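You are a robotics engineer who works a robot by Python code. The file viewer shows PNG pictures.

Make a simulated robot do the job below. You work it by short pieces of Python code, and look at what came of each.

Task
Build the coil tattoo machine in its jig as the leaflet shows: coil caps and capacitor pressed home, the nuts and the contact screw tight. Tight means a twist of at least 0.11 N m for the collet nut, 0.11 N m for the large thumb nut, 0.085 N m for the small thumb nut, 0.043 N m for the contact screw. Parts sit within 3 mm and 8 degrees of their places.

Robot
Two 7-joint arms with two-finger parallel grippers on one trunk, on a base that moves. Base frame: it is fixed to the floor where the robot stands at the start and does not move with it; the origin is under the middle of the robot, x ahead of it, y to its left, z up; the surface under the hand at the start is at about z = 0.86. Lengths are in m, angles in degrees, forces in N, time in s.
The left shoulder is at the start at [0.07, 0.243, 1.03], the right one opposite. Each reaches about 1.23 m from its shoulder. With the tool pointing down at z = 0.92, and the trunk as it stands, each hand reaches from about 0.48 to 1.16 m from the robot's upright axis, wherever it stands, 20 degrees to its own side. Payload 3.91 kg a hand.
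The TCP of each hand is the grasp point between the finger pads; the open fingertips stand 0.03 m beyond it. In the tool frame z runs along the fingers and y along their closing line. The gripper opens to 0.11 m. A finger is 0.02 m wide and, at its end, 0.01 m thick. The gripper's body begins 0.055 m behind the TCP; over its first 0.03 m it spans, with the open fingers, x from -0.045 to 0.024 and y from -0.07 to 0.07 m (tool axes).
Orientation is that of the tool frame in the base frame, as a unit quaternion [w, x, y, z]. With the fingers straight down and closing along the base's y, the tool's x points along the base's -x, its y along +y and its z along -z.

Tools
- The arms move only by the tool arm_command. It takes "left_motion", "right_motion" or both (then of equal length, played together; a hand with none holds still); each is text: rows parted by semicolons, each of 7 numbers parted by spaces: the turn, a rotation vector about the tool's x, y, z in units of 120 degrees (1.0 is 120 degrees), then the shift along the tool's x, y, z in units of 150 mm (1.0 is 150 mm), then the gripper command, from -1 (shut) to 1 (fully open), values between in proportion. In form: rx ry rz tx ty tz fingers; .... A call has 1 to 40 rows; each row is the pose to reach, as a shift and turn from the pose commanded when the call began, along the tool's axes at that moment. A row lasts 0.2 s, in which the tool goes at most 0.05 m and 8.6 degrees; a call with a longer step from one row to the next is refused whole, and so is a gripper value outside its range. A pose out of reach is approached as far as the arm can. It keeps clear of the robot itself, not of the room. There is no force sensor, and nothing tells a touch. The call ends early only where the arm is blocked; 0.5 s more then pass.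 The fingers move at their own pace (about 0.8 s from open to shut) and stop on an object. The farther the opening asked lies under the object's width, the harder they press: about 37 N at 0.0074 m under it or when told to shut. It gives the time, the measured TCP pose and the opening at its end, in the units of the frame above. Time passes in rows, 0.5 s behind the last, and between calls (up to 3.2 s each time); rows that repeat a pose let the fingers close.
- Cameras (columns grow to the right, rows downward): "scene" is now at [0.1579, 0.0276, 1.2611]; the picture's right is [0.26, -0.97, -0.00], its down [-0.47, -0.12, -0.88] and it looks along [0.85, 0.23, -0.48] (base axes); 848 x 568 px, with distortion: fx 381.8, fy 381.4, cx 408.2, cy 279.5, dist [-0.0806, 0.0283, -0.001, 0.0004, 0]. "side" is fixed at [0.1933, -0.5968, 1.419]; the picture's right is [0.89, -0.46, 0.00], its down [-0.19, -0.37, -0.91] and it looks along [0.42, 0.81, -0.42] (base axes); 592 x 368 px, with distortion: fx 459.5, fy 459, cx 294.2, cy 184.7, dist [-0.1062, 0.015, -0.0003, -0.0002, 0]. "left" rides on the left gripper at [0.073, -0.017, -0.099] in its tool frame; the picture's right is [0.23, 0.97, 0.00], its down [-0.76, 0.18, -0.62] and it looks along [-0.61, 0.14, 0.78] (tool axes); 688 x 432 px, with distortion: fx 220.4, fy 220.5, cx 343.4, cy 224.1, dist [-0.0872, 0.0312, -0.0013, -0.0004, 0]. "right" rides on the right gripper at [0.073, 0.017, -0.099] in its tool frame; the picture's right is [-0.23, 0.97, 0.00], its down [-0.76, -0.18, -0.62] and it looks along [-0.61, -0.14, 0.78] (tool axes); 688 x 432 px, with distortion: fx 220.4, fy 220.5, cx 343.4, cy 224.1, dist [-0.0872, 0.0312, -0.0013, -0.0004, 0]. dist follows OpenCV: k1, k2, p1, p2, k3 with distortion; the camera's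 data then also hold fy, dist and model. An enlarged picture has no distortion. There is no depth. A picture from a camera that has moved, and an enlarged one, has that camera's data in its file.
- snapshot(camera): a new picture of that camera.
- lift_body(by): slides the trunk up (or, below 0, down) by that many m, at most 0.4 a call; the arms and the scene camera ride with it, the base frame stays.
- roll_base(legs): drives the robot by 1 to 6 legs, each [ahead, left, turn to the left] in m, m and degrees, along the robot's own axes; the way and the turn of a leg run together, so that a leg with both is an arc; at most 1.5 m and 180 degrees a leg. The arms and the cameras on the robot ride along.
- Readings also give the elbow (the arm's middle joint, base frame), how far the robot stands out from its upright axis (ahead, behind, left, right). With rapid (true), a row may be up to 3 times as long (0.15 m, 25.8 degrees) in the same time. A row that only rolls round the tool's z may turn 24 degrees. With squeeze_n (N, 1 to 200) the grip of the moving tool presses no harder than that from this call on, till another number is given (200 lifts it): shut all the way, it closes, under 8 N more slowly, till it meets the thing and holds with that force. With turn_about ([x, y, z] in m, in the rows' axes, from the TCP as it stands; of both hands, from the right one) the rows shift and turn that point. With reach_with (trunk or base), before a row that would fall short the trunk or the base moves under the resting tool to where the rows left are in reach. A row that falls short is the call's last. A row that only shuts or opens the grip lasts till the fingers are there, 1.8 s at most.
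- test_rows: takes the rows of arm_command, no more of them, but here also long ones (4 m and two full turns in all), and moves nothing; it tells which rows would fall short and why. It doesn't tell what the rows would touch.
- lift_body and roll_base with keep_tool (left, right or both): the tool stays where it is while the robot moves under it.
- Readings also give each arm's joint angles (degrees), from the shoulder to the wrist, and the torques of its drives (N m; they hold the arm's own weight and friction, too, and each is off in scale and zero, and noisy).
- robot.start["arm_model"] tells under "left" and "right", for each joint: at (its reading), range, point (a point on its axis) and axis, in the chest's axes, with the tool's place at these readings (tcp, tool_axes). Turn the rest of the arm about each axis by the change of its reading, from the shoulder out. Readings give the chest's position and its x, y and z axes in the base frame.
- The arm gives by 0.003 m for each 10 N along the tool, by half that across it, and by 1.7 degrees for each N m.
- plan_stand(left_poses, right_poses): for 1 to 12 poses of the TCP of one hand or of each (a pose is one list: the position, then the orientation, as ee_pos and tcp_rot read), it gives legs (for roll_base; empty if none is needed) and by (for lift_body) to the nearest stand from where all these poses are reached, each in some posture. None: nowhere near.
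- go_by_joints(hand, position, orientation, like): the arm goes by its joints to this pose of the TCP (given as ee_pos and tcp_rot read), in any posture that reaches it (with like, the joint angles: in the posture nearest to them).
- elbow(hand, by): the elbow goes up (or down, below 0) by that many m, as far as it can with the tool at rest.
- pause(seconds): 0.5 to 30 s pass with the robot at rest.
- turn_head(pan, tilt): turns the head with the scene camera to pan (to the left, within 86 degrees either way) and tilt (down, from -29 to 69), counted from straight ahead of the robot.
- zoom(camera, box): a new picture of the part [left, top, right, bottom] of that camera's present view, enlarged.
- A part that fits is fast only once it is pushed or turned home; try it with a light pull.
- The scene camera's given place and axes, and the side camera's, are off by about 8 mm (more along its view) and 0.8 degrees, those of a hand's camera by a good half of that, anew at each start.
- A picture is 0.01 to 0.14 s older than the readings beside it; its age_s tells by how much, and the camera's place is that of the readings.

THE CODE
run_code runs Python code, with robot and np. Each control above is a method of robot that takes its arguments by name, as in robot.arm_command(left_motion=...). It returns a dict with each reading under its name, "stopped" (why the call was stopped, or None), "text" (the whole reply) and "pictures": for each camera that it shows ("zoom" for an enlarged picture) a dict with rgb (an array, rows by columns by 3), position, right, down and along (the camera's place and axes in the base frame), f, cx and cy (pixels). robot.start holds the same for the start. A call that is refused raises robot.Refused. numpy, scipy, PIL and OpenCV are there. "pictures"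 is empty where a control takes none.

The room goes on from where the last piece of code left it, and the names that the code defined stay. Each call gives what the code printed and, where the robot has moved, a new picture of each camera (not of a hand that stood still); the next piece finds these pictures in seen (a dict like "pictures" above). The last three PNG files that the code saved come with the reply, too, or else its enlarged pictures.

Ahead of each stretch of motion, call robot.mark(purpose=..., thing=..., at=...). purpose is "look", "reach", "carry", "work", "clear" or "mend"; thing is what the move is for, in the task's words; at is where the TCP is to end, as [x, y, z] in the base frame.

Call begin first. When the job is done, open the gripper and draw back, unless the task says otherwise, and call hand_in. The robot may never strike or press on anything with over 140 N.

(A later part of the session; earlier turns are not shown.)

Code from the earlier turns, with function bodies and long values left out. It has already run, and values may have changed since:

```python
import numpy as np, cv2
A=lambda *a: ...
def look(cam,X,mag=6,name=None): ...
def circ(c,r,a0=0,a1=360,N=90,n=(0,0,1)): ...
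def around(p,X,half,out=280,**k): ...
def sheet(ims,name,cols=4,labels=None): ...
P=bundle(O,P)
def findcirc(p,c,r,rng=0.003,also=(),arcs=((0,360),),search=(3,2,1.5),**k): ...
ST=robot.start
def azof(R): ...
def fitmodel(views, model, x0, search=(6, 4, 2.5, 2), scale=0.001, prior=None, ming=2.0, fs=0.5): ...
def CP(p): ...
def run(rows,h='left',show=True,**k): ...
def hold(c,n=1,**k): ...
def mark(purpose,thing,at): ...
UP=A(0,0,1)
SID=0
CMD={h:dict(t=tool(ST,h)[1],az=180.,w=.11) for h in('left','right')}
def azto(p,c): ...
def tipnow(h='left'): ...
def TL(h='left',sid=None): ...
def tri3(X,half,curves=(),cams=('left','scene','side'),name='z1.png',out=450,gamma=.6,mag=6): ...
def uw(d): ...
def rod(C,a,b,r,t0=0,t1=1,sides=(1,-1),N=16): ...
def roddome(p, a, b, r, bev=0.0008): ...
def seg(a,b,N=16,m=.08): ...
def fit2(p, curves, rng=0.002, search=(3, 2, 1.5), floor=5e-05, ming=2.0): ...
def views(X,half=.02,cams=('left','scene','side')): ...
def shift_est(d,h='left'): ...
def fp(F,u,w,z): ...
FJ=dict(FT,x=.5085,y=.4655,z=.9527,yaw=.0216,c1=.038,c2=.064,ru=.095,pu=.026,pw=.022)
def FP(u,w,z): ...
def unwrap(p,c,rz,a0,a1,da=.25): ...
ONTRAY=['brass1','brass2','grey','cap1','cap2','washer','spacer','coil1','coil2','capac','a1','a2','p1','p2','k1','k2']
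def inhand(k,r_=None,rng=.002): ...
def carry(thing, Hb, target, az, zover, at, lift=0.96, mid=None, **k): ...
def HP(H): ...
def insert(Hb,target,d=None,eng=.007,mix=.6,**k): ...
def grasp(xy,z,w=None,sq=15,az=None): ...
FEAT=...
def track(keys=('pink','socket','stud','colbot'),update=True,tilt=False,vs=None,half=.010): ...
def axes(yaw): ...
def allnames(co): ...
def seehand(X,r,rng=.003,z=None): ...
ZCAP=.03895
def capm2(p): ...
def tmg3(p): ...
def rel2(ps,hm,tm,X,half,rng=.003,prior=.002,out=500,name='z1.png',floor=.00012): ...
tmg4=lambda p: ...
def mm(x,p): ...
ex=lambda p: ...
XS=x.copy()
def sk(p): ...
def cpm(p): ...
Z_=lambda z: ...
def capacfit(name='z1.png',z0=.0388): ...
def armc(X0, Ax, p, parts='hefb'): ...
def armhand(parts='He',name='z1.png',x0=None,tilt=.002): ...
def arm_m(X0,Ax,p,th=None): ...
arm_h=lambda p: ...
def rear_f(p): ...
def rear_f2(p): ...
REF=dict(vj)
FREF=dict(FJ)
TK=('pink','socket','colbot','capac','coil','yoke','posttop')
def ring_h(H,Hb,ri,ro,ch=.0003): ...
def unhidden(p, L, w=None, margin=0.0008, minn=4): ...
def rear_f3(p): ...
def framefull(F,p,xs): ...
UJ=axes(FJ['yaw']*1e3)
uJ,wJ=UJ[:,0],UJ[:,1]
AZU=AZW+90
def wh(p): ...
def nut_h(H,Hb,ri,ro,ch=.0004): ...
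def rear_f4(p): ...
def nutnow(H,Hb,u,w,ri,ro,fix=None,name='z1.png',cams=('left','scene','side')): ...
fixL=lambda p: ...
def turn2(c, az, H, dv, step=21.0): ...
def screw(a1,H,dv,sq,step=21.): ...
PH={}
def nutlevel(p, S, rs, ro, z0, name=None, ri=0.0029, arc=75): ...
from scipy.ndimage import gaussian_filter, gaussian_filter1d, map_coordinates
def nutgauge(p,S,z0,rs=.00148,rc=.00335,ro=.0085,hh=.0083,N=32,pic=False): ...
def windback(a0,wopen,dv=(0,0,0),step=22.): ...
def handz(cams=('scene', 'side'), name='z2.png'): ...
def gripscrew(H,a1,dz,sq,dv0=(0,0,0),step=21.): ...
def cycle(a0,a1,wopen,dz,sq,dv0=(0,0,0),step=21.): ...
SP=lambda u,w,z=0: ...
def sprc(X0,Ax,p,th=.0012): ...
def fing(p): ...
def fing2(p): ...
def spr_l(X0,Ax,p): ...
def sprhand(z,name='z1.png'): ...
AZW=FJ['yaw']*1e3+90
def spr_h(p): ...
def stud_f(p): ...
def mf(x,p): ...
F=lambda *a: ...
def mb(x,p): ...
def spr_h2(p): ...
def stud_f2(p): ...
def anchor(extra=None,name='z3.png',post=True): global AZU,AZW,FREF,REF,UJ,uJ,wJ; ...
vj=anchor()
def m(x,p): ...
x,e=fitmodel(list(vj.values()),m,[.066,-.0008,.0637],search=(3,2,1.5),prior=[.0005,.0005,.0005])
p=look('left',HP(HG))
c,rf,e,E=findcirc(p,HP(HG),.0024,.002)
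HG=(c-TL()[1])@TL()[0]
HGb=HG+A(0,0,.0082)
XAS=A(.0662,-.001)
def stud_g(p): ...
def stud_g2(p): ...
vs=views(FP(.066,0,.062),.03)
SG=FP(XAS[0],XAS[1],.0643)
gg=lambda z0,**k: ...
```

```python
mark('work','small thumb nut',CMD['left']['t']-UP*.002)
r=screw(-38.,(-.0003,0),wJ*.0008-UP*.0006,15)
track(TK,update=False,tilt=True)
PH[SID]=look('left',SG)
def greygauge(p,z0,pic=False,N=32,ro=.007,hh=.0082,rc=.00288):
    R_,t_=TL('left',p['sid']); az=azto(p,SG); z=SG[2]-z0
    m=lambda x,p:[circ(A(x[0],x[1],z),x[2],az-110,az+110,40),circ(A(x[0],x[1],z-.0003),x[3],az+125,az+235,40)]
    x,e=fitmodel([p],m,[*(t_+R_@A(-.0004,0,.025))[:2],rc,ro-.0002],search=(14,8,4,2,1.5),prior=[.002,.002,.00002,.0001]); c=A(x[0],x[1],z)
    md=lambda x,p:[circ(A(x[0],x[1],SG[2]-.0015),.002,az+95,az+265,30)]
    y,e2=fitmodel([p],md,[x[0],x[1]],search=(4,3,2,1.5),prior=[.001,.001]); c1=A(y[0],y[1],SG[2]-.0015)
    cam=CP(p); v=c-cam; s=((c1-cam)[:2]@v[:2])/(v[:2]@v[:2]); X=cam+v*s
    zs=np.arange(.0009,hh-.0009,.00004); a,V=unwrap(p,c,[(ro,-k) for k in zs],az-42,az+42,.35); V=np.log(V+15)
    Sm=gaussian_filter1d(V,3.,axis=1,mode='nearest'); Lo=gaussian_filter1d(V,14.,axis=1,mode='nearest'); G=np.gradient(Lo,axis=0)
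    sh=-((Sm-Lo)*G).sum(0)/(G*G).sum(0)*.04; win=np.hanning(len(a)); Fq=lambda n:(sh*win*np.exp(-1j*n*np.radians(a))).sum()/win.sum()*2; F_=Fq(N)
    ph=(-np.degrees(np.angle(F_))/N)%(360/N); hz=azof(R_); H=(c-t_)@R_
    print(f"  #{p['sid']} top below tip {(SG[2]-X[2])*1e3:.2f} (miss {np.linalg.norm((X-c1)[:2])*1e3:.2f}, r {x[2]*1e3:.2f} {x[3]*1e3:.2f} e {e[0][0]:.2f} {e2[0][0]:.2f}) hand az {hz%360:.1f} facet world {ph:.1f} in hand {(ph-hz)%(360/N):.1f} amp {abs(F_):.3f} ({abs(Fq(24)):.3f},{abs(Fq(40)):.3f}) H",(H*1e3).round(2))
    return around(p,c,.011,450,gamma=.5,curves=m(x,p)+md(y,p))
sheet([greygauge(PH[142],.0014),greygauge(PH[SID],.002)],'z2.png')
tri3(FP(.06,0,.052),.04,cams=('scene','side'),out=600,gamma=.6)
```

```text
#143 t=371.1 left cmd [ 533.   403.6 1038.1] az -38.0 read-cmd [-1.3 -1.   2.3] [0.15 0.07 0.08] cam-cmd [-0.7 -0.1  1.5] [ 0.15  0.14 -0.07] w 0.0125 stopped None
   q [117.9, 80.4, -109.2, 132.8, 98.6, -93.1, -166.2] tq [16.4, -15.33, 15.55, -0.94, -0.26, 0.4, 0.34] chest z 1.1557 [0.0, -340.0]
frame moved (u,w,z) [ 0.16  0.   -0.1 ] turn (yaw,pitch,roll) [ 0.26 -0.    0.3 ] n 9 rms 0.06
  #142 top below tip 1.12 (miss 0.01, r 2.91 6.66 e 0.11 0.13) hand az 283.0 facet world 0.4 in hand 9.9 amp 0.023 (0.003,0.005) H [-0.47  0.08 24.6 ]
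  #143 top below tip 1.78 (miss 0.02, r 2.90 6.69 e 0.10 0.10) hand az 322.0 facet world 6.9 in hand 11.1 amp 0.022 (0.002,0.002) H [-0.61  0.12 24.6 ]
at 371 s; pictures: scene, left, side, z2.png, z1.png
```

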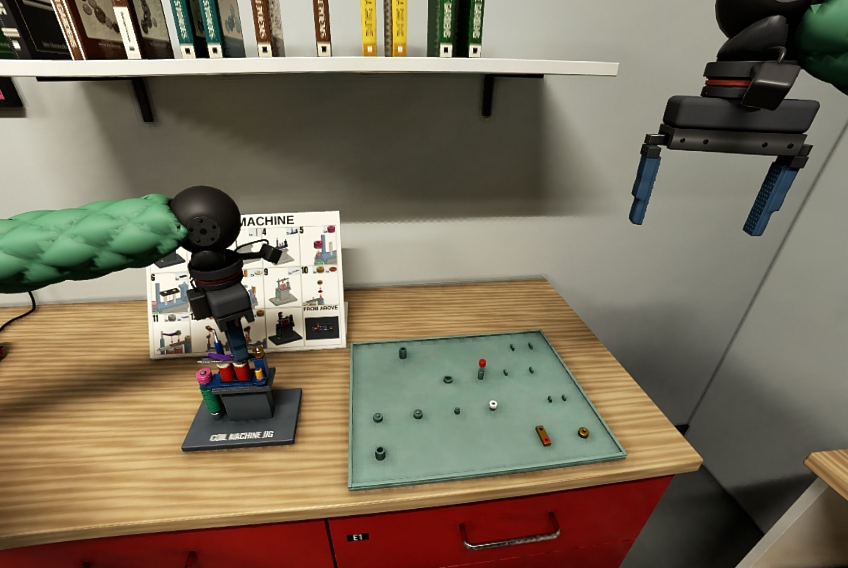

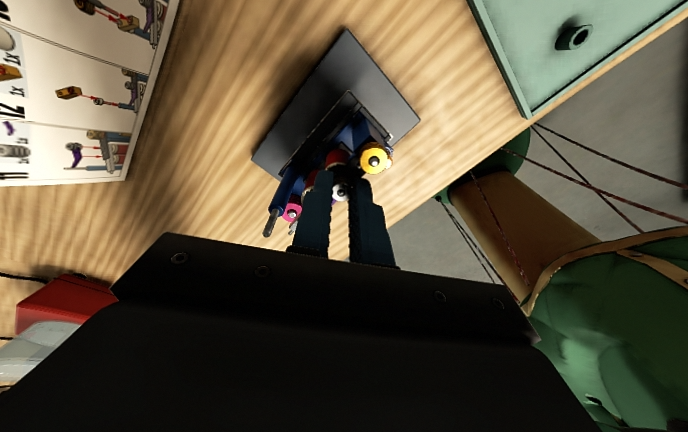

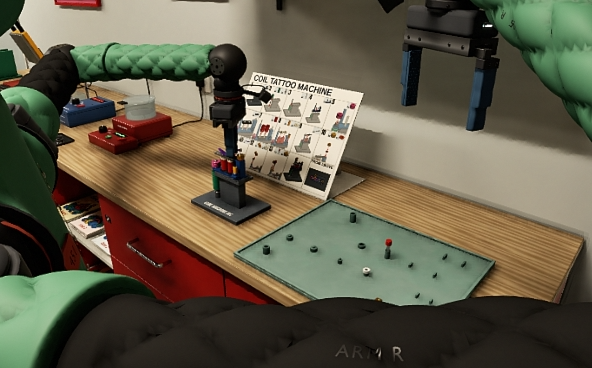

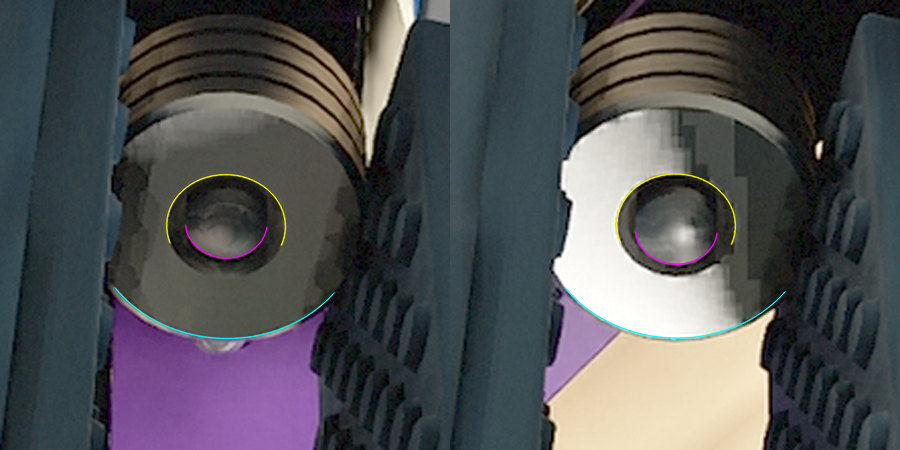

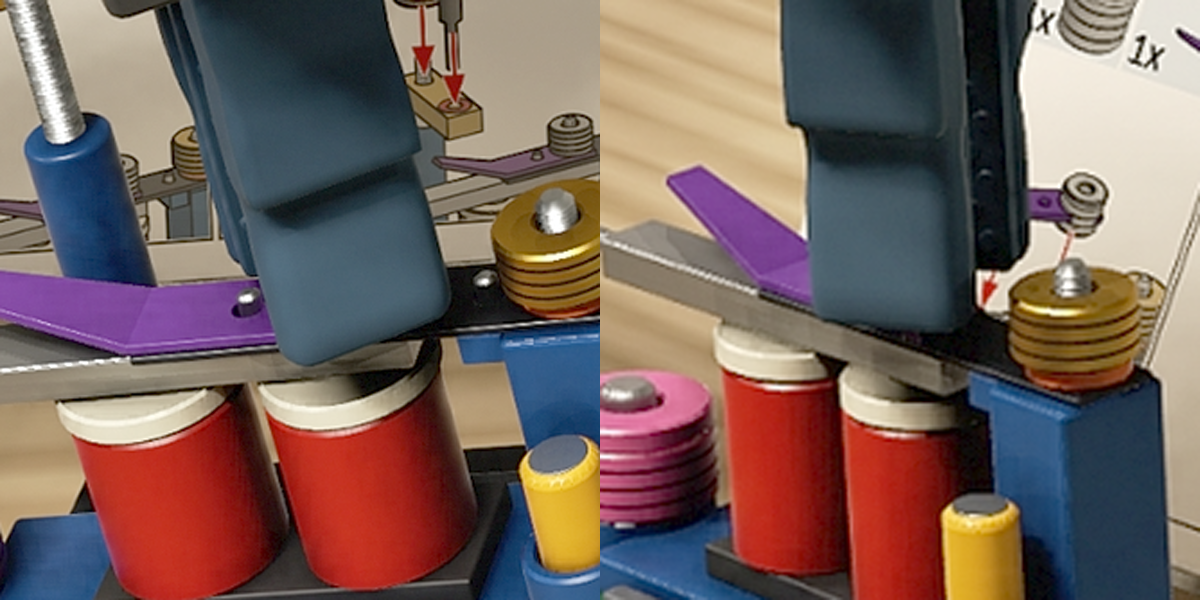

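```python
def hopback(a0,wopen,hop,dv=(0,0,0),sq=15):
    c=CMD['left']; o=hold(c,1,w=wopen); c=o[0]; t0=c['t']; t1=t0+A(dv); top=t0+UP*hop+A(dv)*A(1,1,0)
    rows=o+[dict(c,t=t0+UP*hop*.3,az=c['az']+2),dict(c,t=t0+(top-t0)*.75,az=c['az']+8),dict(c,t=top,az=c['az']+16)]
    a1=a0-14; n=int(np.ceil((a1-rows[-1]['az'])/21.5))+1; f=np.r_[.6,np.ones(n-2),.6]; f=np.cumsum(f)/f.sum(); s=rows[-1]['az']
    rows+=[dict(c,t=top,az=s+(a1-s)*k) for k in f]
    rows+=[dict(c,t=top+(t1-top)*k,az=a0-a) for k,a in((.15,7),(.45,2.5),(.75,.5),(.93,0),(1,0))]
    return run(rows,squeeze_n=sq)
r=hopback(287.,.019,.009,UP*.0003)
PH[SID]=look('left',SG); sheet([greygauge(PH[SID],.0018)],'z2.png')
def fingz(name='z1.png'):
    vs=views(tipnow(),.03,('scene','side')); R_,t_=TL(); w=ST['left_grip_width']; out=[]
    for c,p in vs.items():
        C=(CP(p)-t_)@R_; s=-np.sign(C[1]); sx=np.sign(C[0]); L=[seg(t_+R_@A(sx*.004,s*(w/2+.0005),.03),t_+R_@A(sx*.0098,s*(w/2+.0005),.03),N=10)]
        f=fit2(p,L,.002); print('   finger edge',c,(f['x']*1e3).round(2),round(f['inl'],2)); out.append(around(p,tipnow(),.02,450,gamma=.5,curves=L+list(f['cv'])))
    sheet(out,name)
fingz(); print(uw(tipnow()-FP(XAS[0],XAS[1],0)))
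```

```text
#144 t=376.3 left cmd [ 533.   403.6 1038.4] az 287.0 read-cmd [-0.8 -0.6  1.5] [-0.09  0.07 -0.01] cam-cmd [-1.6 -0.1  0.4] [-0.1   0.16 -0.07] w 0.0195 stopped None
   q [120.9, 80.4, -112.8, 132.7, 98.7, -92.1, 158.6] tq [16.55, -16.0, 15.47, -0.41, -0.13, -0.09, 0.15] chest z 1.1562 [330.0, -10.0]
  #144 top below tip 1.87 (miss 0.01, r 2.94 6.75 e 0.10 0.08) hand az 287.0 facet world 7.0 in hand 1.2 amp 0.025 (0.006,0.008) H [-1.08  0.77 24.7 ]
   finger edge scene [-0.09  1.64] 0.97
   finger edge side [-0.64  1.49] 0.63
[ 0.26  1.03 57.2 ]
at 376 s; pictures: scene, left, side, z2.png, z1.png
```

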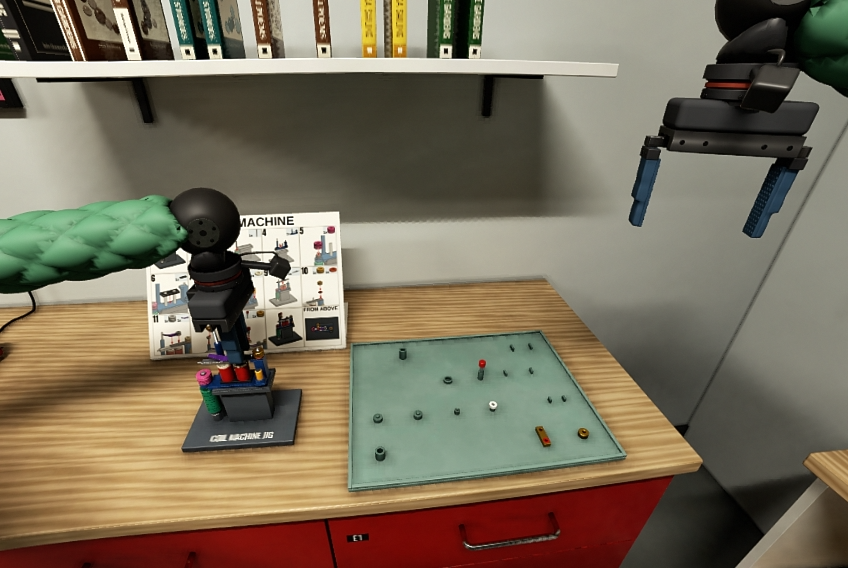

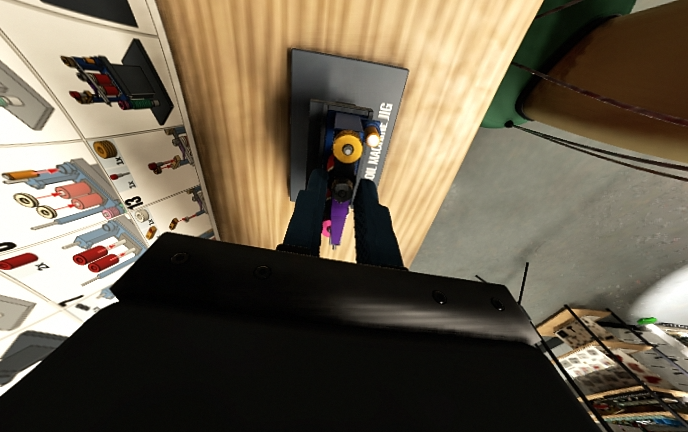

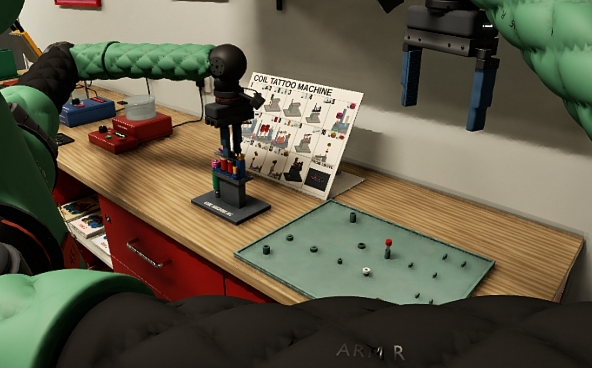

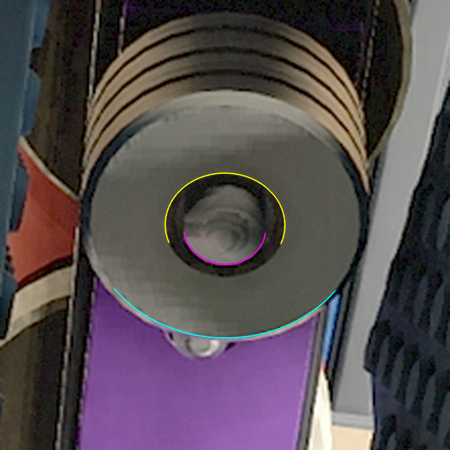

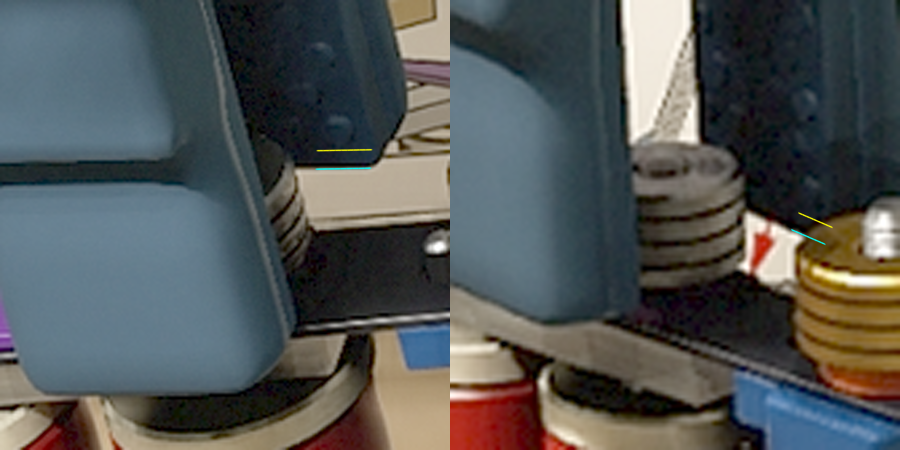

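```python
shift_est(-UP*.0018)
r=gripscrew((0,.0005),-39.,-.0006,18,UP*.0014)
track(TK,update=False,tilt=True)
PH[SID]=look('left',SG); sheet([greygauge(PH[SID],.0025)],'z2.png')
tri3(FP(.06,0,.052),.04,cams=('scene','side'),out=600,gamma=.6)
```

```text
#145 t=381.3 left cmd [ 532.5  403.4 1039.2] az -39.0 read-cmd [-1.4 -0.8  2.5] [ 0.15  0.07 -0.15] cam-cmd [-0.3 -1.3  2.1] [ 0.08  0.17 -0.16] w 0.0126 stopped None
   q [116.6, 80.5, -108.1, 132.9, 98.3, -93.0, -167.2] tq [16.83, -14.12, 15.57, 0.62, 0.35, 0.18, 0.22] chest z 1.1582 [0.0, -340.0]
frame moved (u,w,z) [ 0.24 -0.01 -0.06] turn (yaw,pitch,roll) [0.44 0.15 0.17] n 8 rms 0.06
  #145 top below tip 2.93 (miss 0.28, r 2.87 6.63 e 0.11 0.44) hand az 321.0 facet world 6.0 in hand 0.0 amp 0.021 (0.003,0.000) H [-0.18 -0.1  24.4 ]
at 381 s; pictures: scene, left, side, z2.png, z1.png
```

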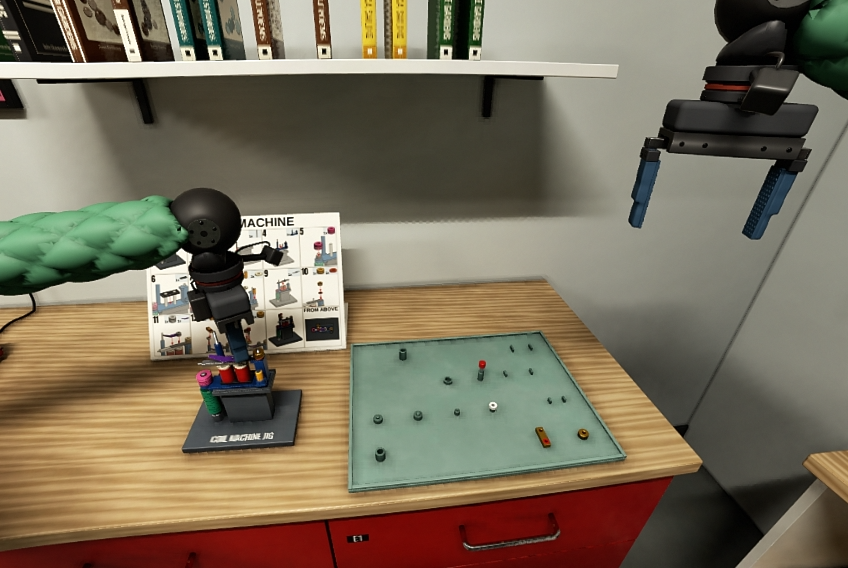

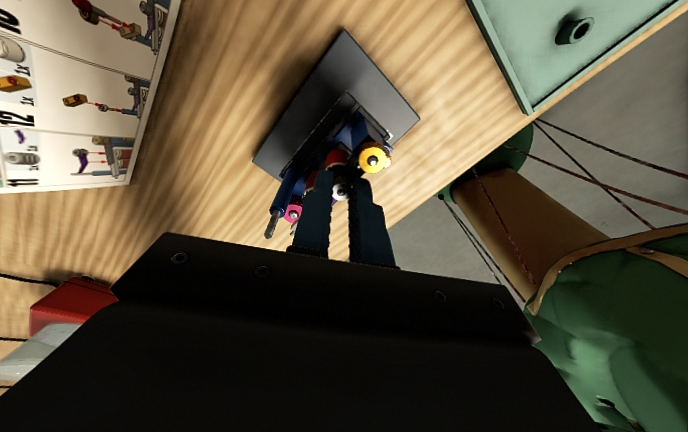

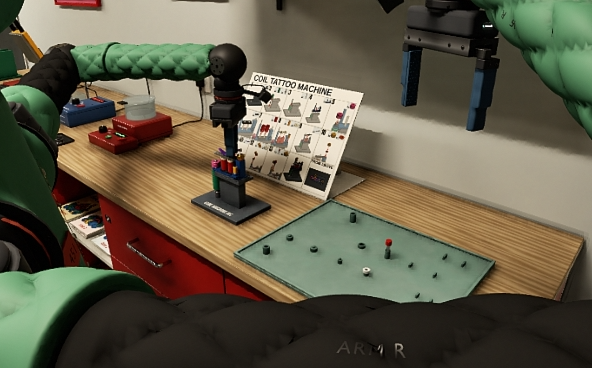

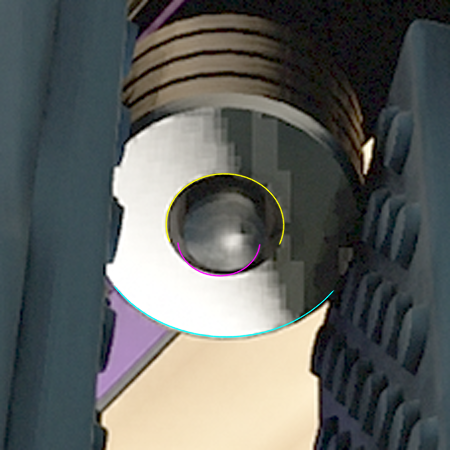

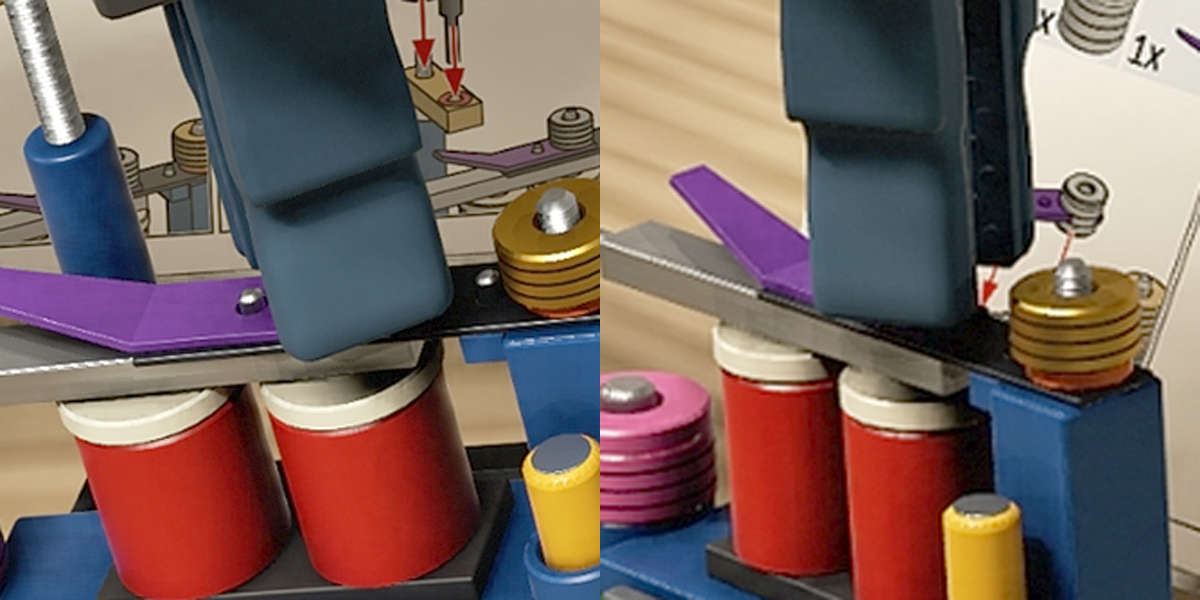

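```python
r=hopback(287.,.019,.009,UP*.0010)
PH[SID]=look('left',SG); sheet([greygauge(PH[SID],.0025)],'z2.png')
fingz(); print(uw(tipnow()-FP(XAS[0],XAS[1],0)))
```

```text
#146 t=386.8 left cmd [ 532.5  403.4 1040.2] az 287.0 read-cmd [-0.5  1.2  2.9] [-0.32 -0.05  0.25] cam-cmd [-1.4 -0.2  2. ] [-0.2   0.06  0.04] w 0.0192 stopped None
   q [120.1, 80.5, -112.0, 132.7, 98.5, -92.0, 158.7] tq [16.4, -15.42, 15.33, -0.53, -0.08, 0.0, 0.2] chest z 1.1599 [330.0, -10.0]
  #146 top below tip 1.62 (miss 0.36, r 2.42 6.29 e 0.32 0.35) hand az 287.0 facet world 2.2 in hand 7.7 amp 0.022 (0.002,0.003) H [-0.04  0.91 25.4 ]
   finger edge scene [ 0.01 -0.14] 0.73
   finger edge side [ 0.36 -0.84] 0.89
[ 0.23  0.53 57.2 ]
at 387 s; pictures: scene, left, side, z2.png, z1.png
```

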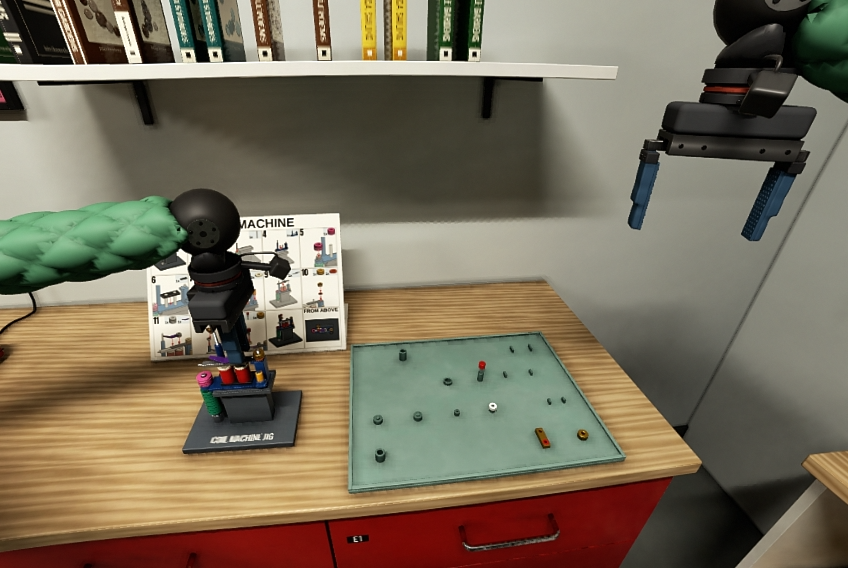

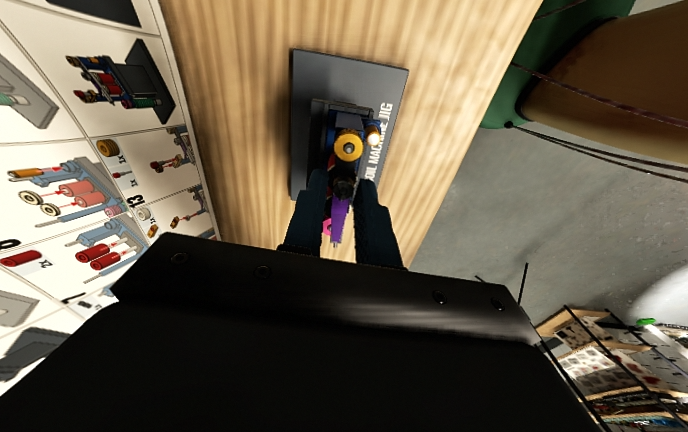

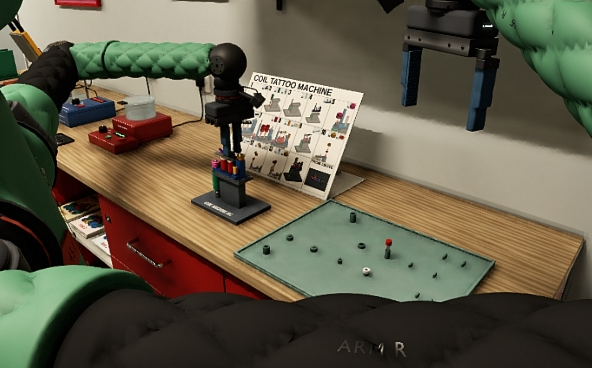

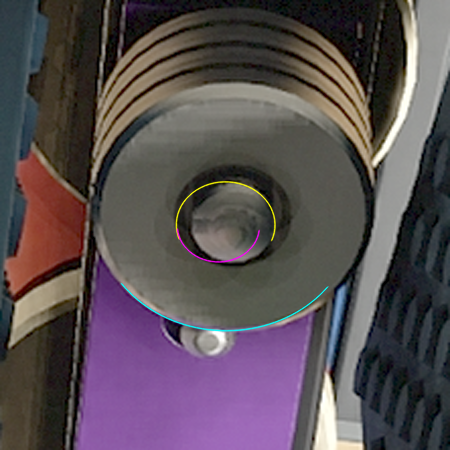

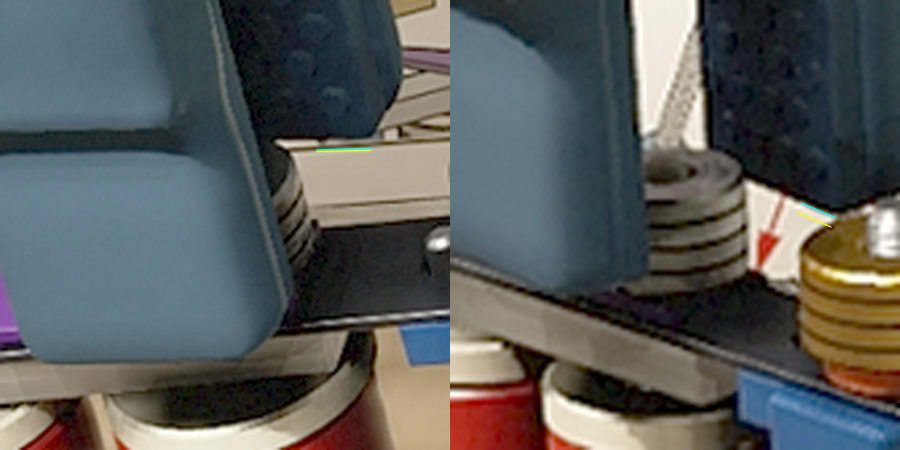

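```python
def greygauge(p,z0,N=32,ro=.007,hh=.0082,rc=.00289):
    R_,t_=TL('left',p['sid']); az=azto(p,SG); z=SG[2]-z0; best=None
    m=lambda x,p:[circ(A(x[0],x[1],z),rc,az-110,az+110,40),circ(A(x[0],x[1],z-.0003),x[2],az+125,az+235,40)]
    for dx in(-.0012,-.0004,.0004,.0012):
        for dy in(-.001,0,.001):
            x,e=fitmodel([p],m,[*(t_+R_@A(dx,dy,.025))[:2],ro-.0003],search=(6,4,2,1.5),prior=[.002,.002,.0001]); sc=e[0][0]/max(e[0][1],.05)**3+abs(x[2]-ro+.0003)*500
            if best is None or sc<best[0]: best=(sc,x,e)
    _,x,e=best; c=A(x[0],x[1],z)
    zs=np.arange(.0009,hh-.0009,.00004); a,V=unwrap(p,c,[(ro,-k) for k in zs],az-42,az+42,.35); V=np.log(V+15)
    Sm=gaussian_filter1d(V,3.,axis=1,mode='nearest'); Lo=gaussian_filter1d(V,14.,axis=1,mode='nearest'); G=np.gradient(Lo,axis=0)
    sh=-((Sm-Lo)*G).sum(0)/(G*G).sum(0)*.04; win=np.hanning(len(a)); F_=(sh*win*np.exp(-1j*N*np.radians(a))).sum()/win.sum()*2
    ph=(-np.degrees(np.angle(F_))/N)%(360/N); hz=azof(R_); H=(c-t_)@R_
    print(f"  #{p['sid']} r {x[2]*1e3:.2f} e {e[0]} hand az {hz%360:.1f} facet world {ph:.1f} in hand {(ph-hz)%(360/N):.1f} amp {abs(F_):.3f} H",(H*1e3).round(2))
    return around(p,c,.011,450,gamma=.5,curves=m(x,p))
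a_=greygauge(PH[SID],.0025)
shift_est(UP*.001)
r=gripscrew((-.0001,.0013),-39.,-.0006,20,UP*-.0010)
track(TK,update=False,tilt=True)
PH[SID]=look('left',SG); sheet([a_,greygauge(PH[SID],.003)],'z2.png')
tri3(FP(.06,0,.052),.04,cams=('scene','side'),out=600,gamma=.6)
```

```text
#146 r 6.88 e (0.09, 1.0) hand az 287.0 facet world 5.4 in hand 10.9 amp 0.021 H [ 0.53  1.15 25.4 ]
#147 t=392.3 left cmd [ 531.2  403.1 1038.6] az -39.0 read-cmd [-1.5 -0.   1.6] [0.22 0.29 0.21] cam-cmd [-0.5 -0.3  1.6] [ 0.19  0.2  -0.02] w 0.0123 stopped None
   q [117.7, 80.4, -109.3, 133.0, 98.4, -93.0, -166.9] tq [19.25, -15.87, 17.76, -0.97, 0.03, 0.18, 0.17] chest z 1.1586 [0.0, -340.0]
frame moved (u,w,z) [ 0.18 -0.72  0.81] turn (yaw,pitch,roll) [0.43 0.26 0.31] n 7 rms 0.05
  #147 r 6.68 e (0.2, 0.94) hand az 321.0 facet world 6.2 in hand 0.2 amp 0.016 H [-0.64  0.16 25.3 ]
at 392 s; pictures: scene, left, side, z2.png, z1.png
```

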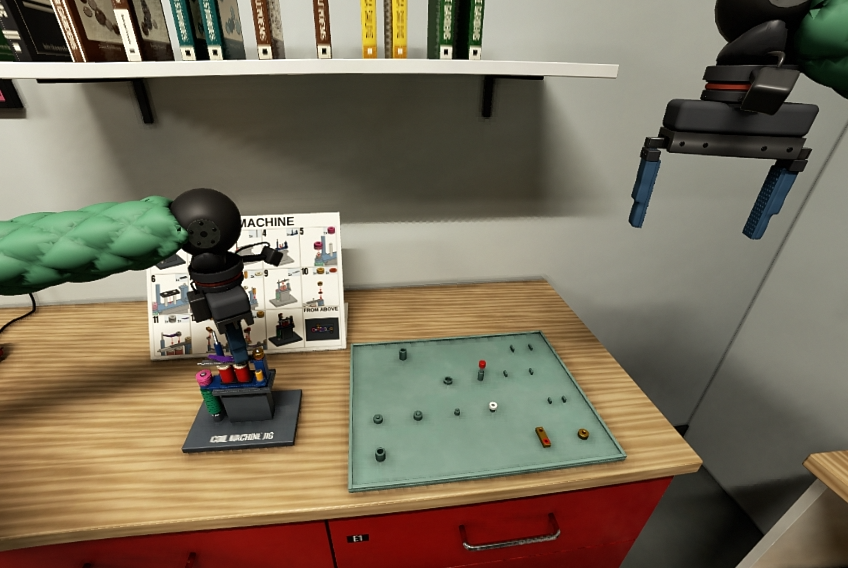

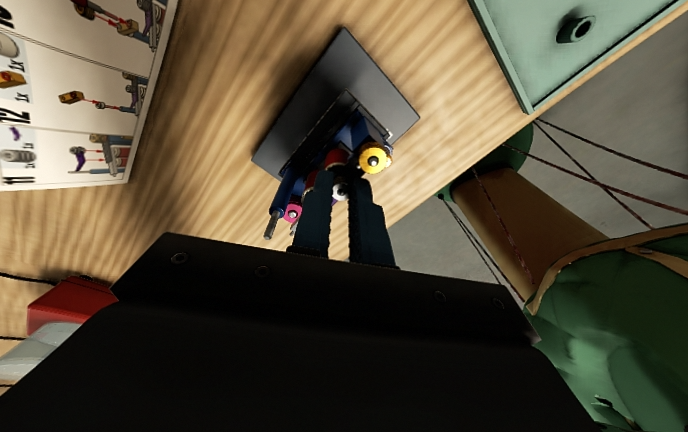

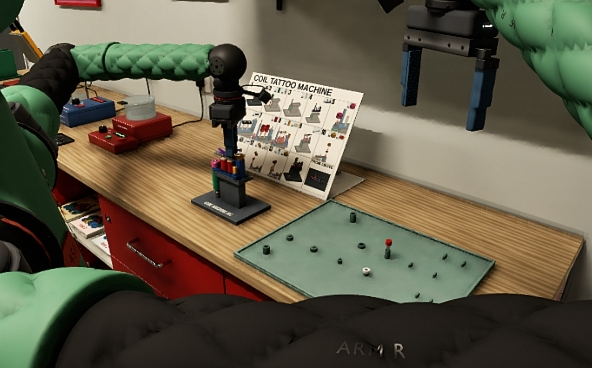

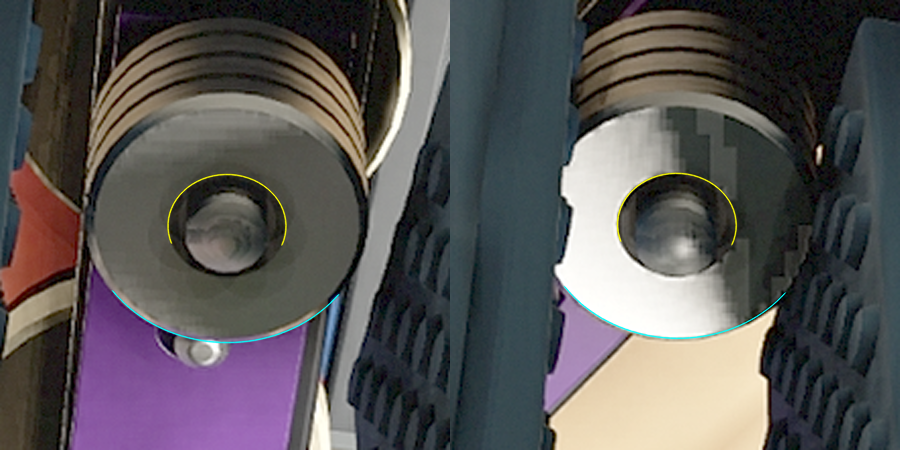

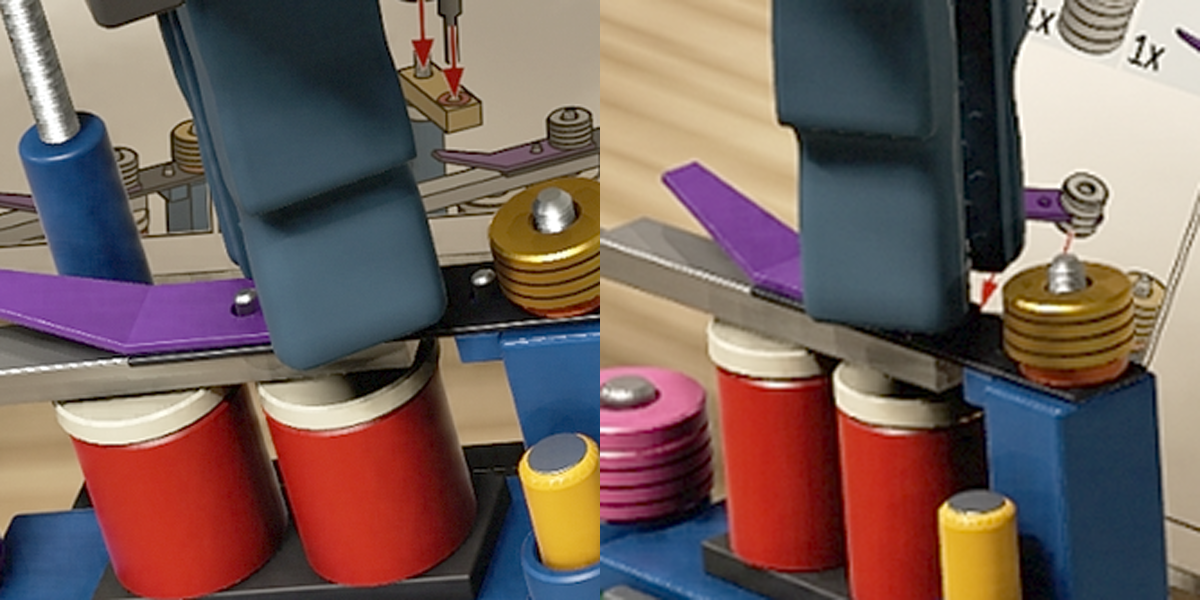

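```python
c=CMD['left']; run(hold(dict(c,t=c['t']-UP*.0022+wJ*.0004),2),show=False)
r=hopback(287.,.019,.0105,UP*.0023)
track(TK,update=False,tilt=True)
PH[SID]=look('left',SG); sheet([greygauge(PH[SID],.003)],'z2.png')
fingz(); print(uw(tipnow()-FP(XAS[0],XAS[1],0)))
```

```text
#149 t=398.9 left cmd [ 531.6  403.3 1038.7] az 287.0 read-cmd [-1.2 -1.4  1.9] [-0.09  0.07 -0.01] cam-cmd [-0.4 -1.4  2. ] [-0.08  0.25  0.02] w 0.0184 stopped None
   q [121.8, 80.2, -113.8, 132.9, 98.7, -91.8, 158.8] tq [16.0, -17.24, 15.09, -1.16, -0.13, 0.04, 0.19] chest z 1.159 [330.0, -10.0]
frame moved (u,w,z) [ 0.21 -0.34 -0.1 ] turn (yaw,pitch,roll) [ 0.45  0.12 -0.07] n 7 rms 0.07
  #149 r 6.94 e (0.17, 1.0) hand az 287.0 facet world 5.6 in hand 11.1 amp 0.018 H [-1.19 -0.13 25.4 ]
   finger edge scene [-0.01  0.13] 0.99
   finger edge side [-0.1   0.23] 0.85
[ 0.03 -0.36 56.7 ]
at 399 s; pictures: scene, left, side, z2.png, z1.png
```

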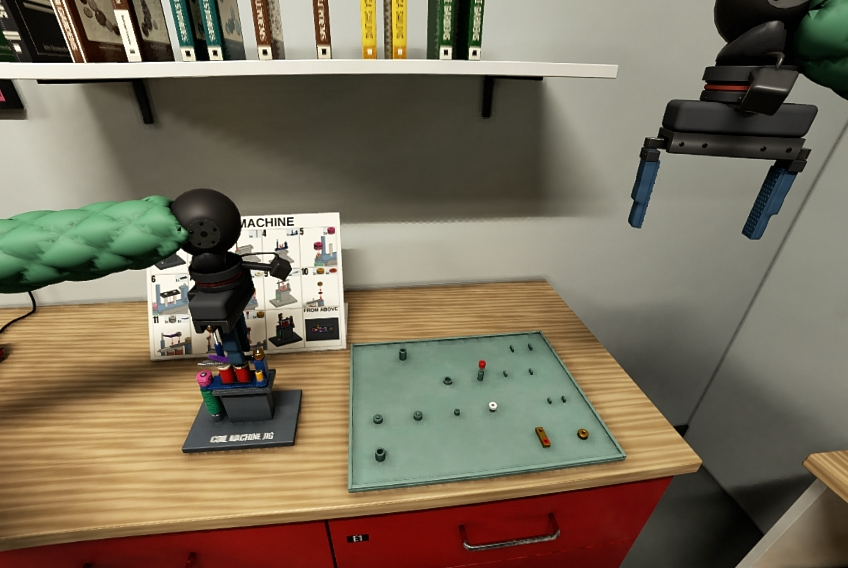

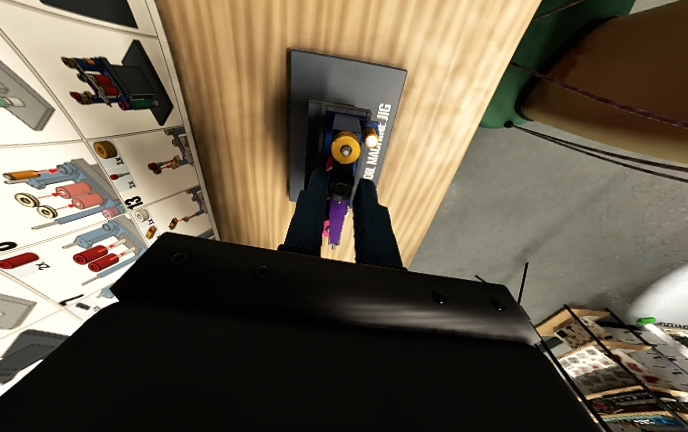

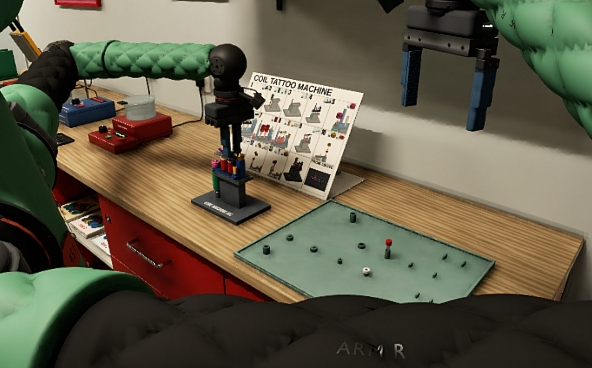

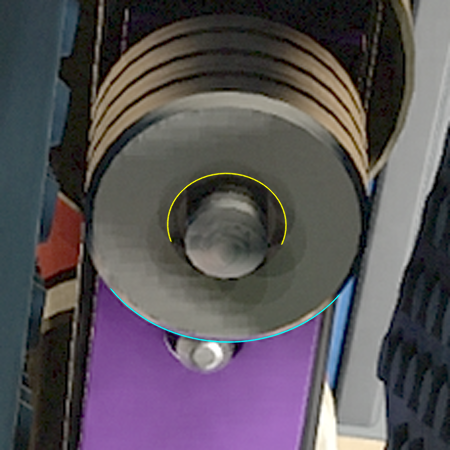

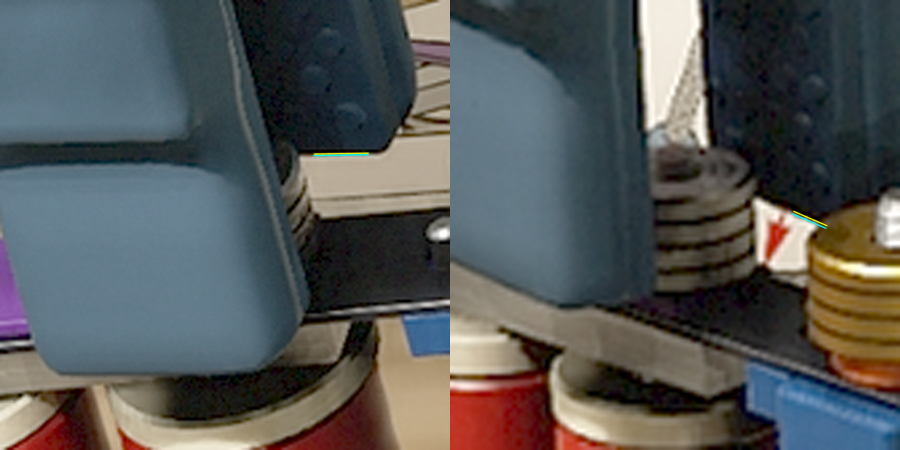

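```python
r=gripscrew((-.0008,-.0001),108.,-.0005,28,UP*.0001,step=19)
track(TK,update=False,tilt=True)
PH[SID]=look('left',SG); sheet([greygauge(PH[SID],.0033)],'z2.png')
tri3(FP(.06,0,.052),.04,cams=('scene','side'),out=600,gamma=.6)
```

```text
#150 t=402.6 left cmd [ 531.4  404.1 1038.3] az 108.0 read-cmd [-0.6  1.   2.4] [ 0.07  0.09 -0.02] cam-cmd [-1.2 -0.2  2. ] [-0.01  0.05  0.04] w 0.0124 stopped None
   q [120.3, 80.5, -112.1, 133.0, 98.4, -92.3, -20.3] tq [14.67, -16.97, 14.36, 1.23, 0.63, 0.06, -0.04] chest z 1.1587 [150.0, -190.0]
frame moved (u,w,z) [-0.1   0.25 -0.11] turn (yaw,pitch,roll) [-0.32  0.04  0.24] n 7 rms 0.09
  #150 r 6.78 e (0.18, 1.0) hand az 108.0 facet world 6.6 in hand 11.1 amp 0.021 H [-0.85  0.02 25.3 ]
at 403 s; pictures: scene, left, side, z2.png, z1.png
```

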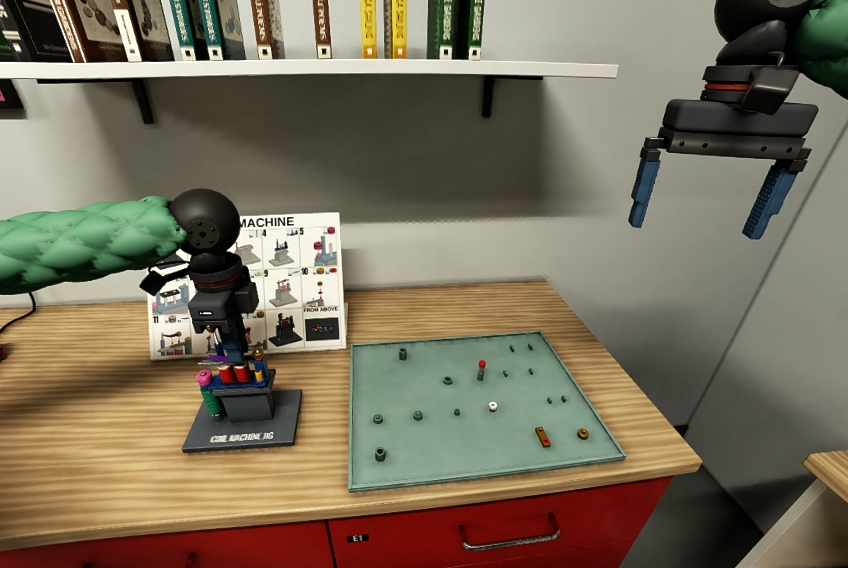

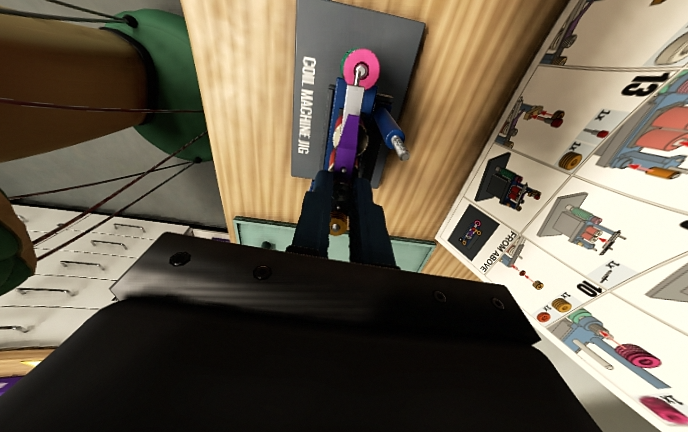

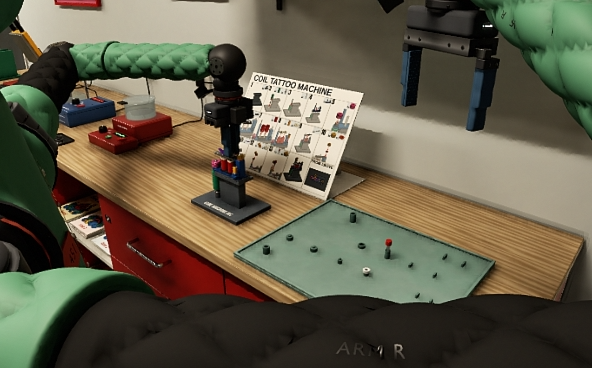

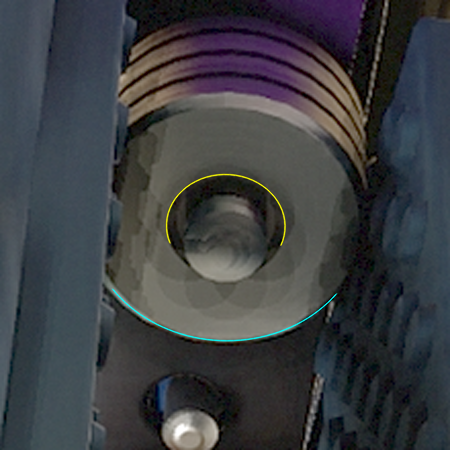

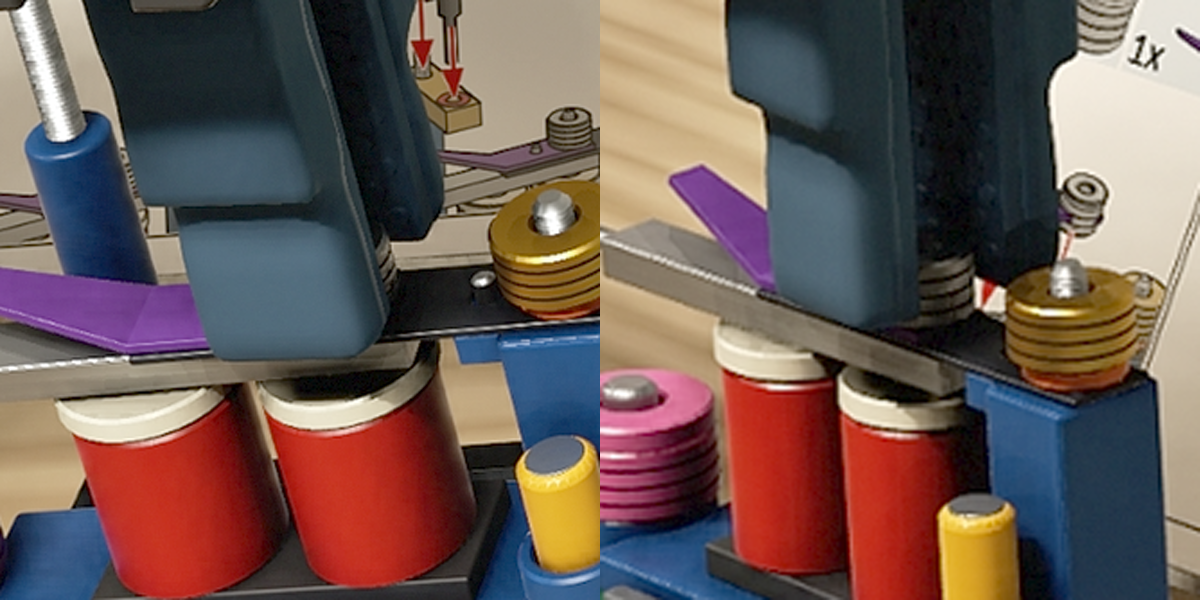

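```python
r=screw(80.,(-.0006,0),UP*0,32,step=10)
track(TK,update=False,tilt=True)
PH[SID]=look('left',SG); sheet([greygauge(PH[SID],.0033)],'z2.png')
```

```text
#151 t=403.8 left cmd [ 531.7  404.1 1038.3] az 80.0 read-cmd [-1.1  0.5  2.4] [-0.09 -0.07 -0.14] cam-cmd [-1.5 -0.5  3.3] [-0.16 -0.11 -0.14] w 0.0124 stopped None
   q [118.1, 80.7, -109.8, 133.1, 98.2, -92.5, -48.4] tq [14.99, -14.45, 14.04, 0.86, 0.27, -0.2, 0.24] chest z 1.1588 [120.0, -220.0]
frame moved (u,w,z) [ 0.   -0.06 -0.01] turn (yaw,pitch,roll) [-0.27  0.07  0.42] n 7 rms 0.07
  #151 r 6.72 e (0.27, 1.0) hand az 80.0 facet world 5.7 in hand 4.5 amp 0.022 H [-0.51 -0.01 25.3 ]
at 404 s; pictures: scene, left, side, z2.png
```

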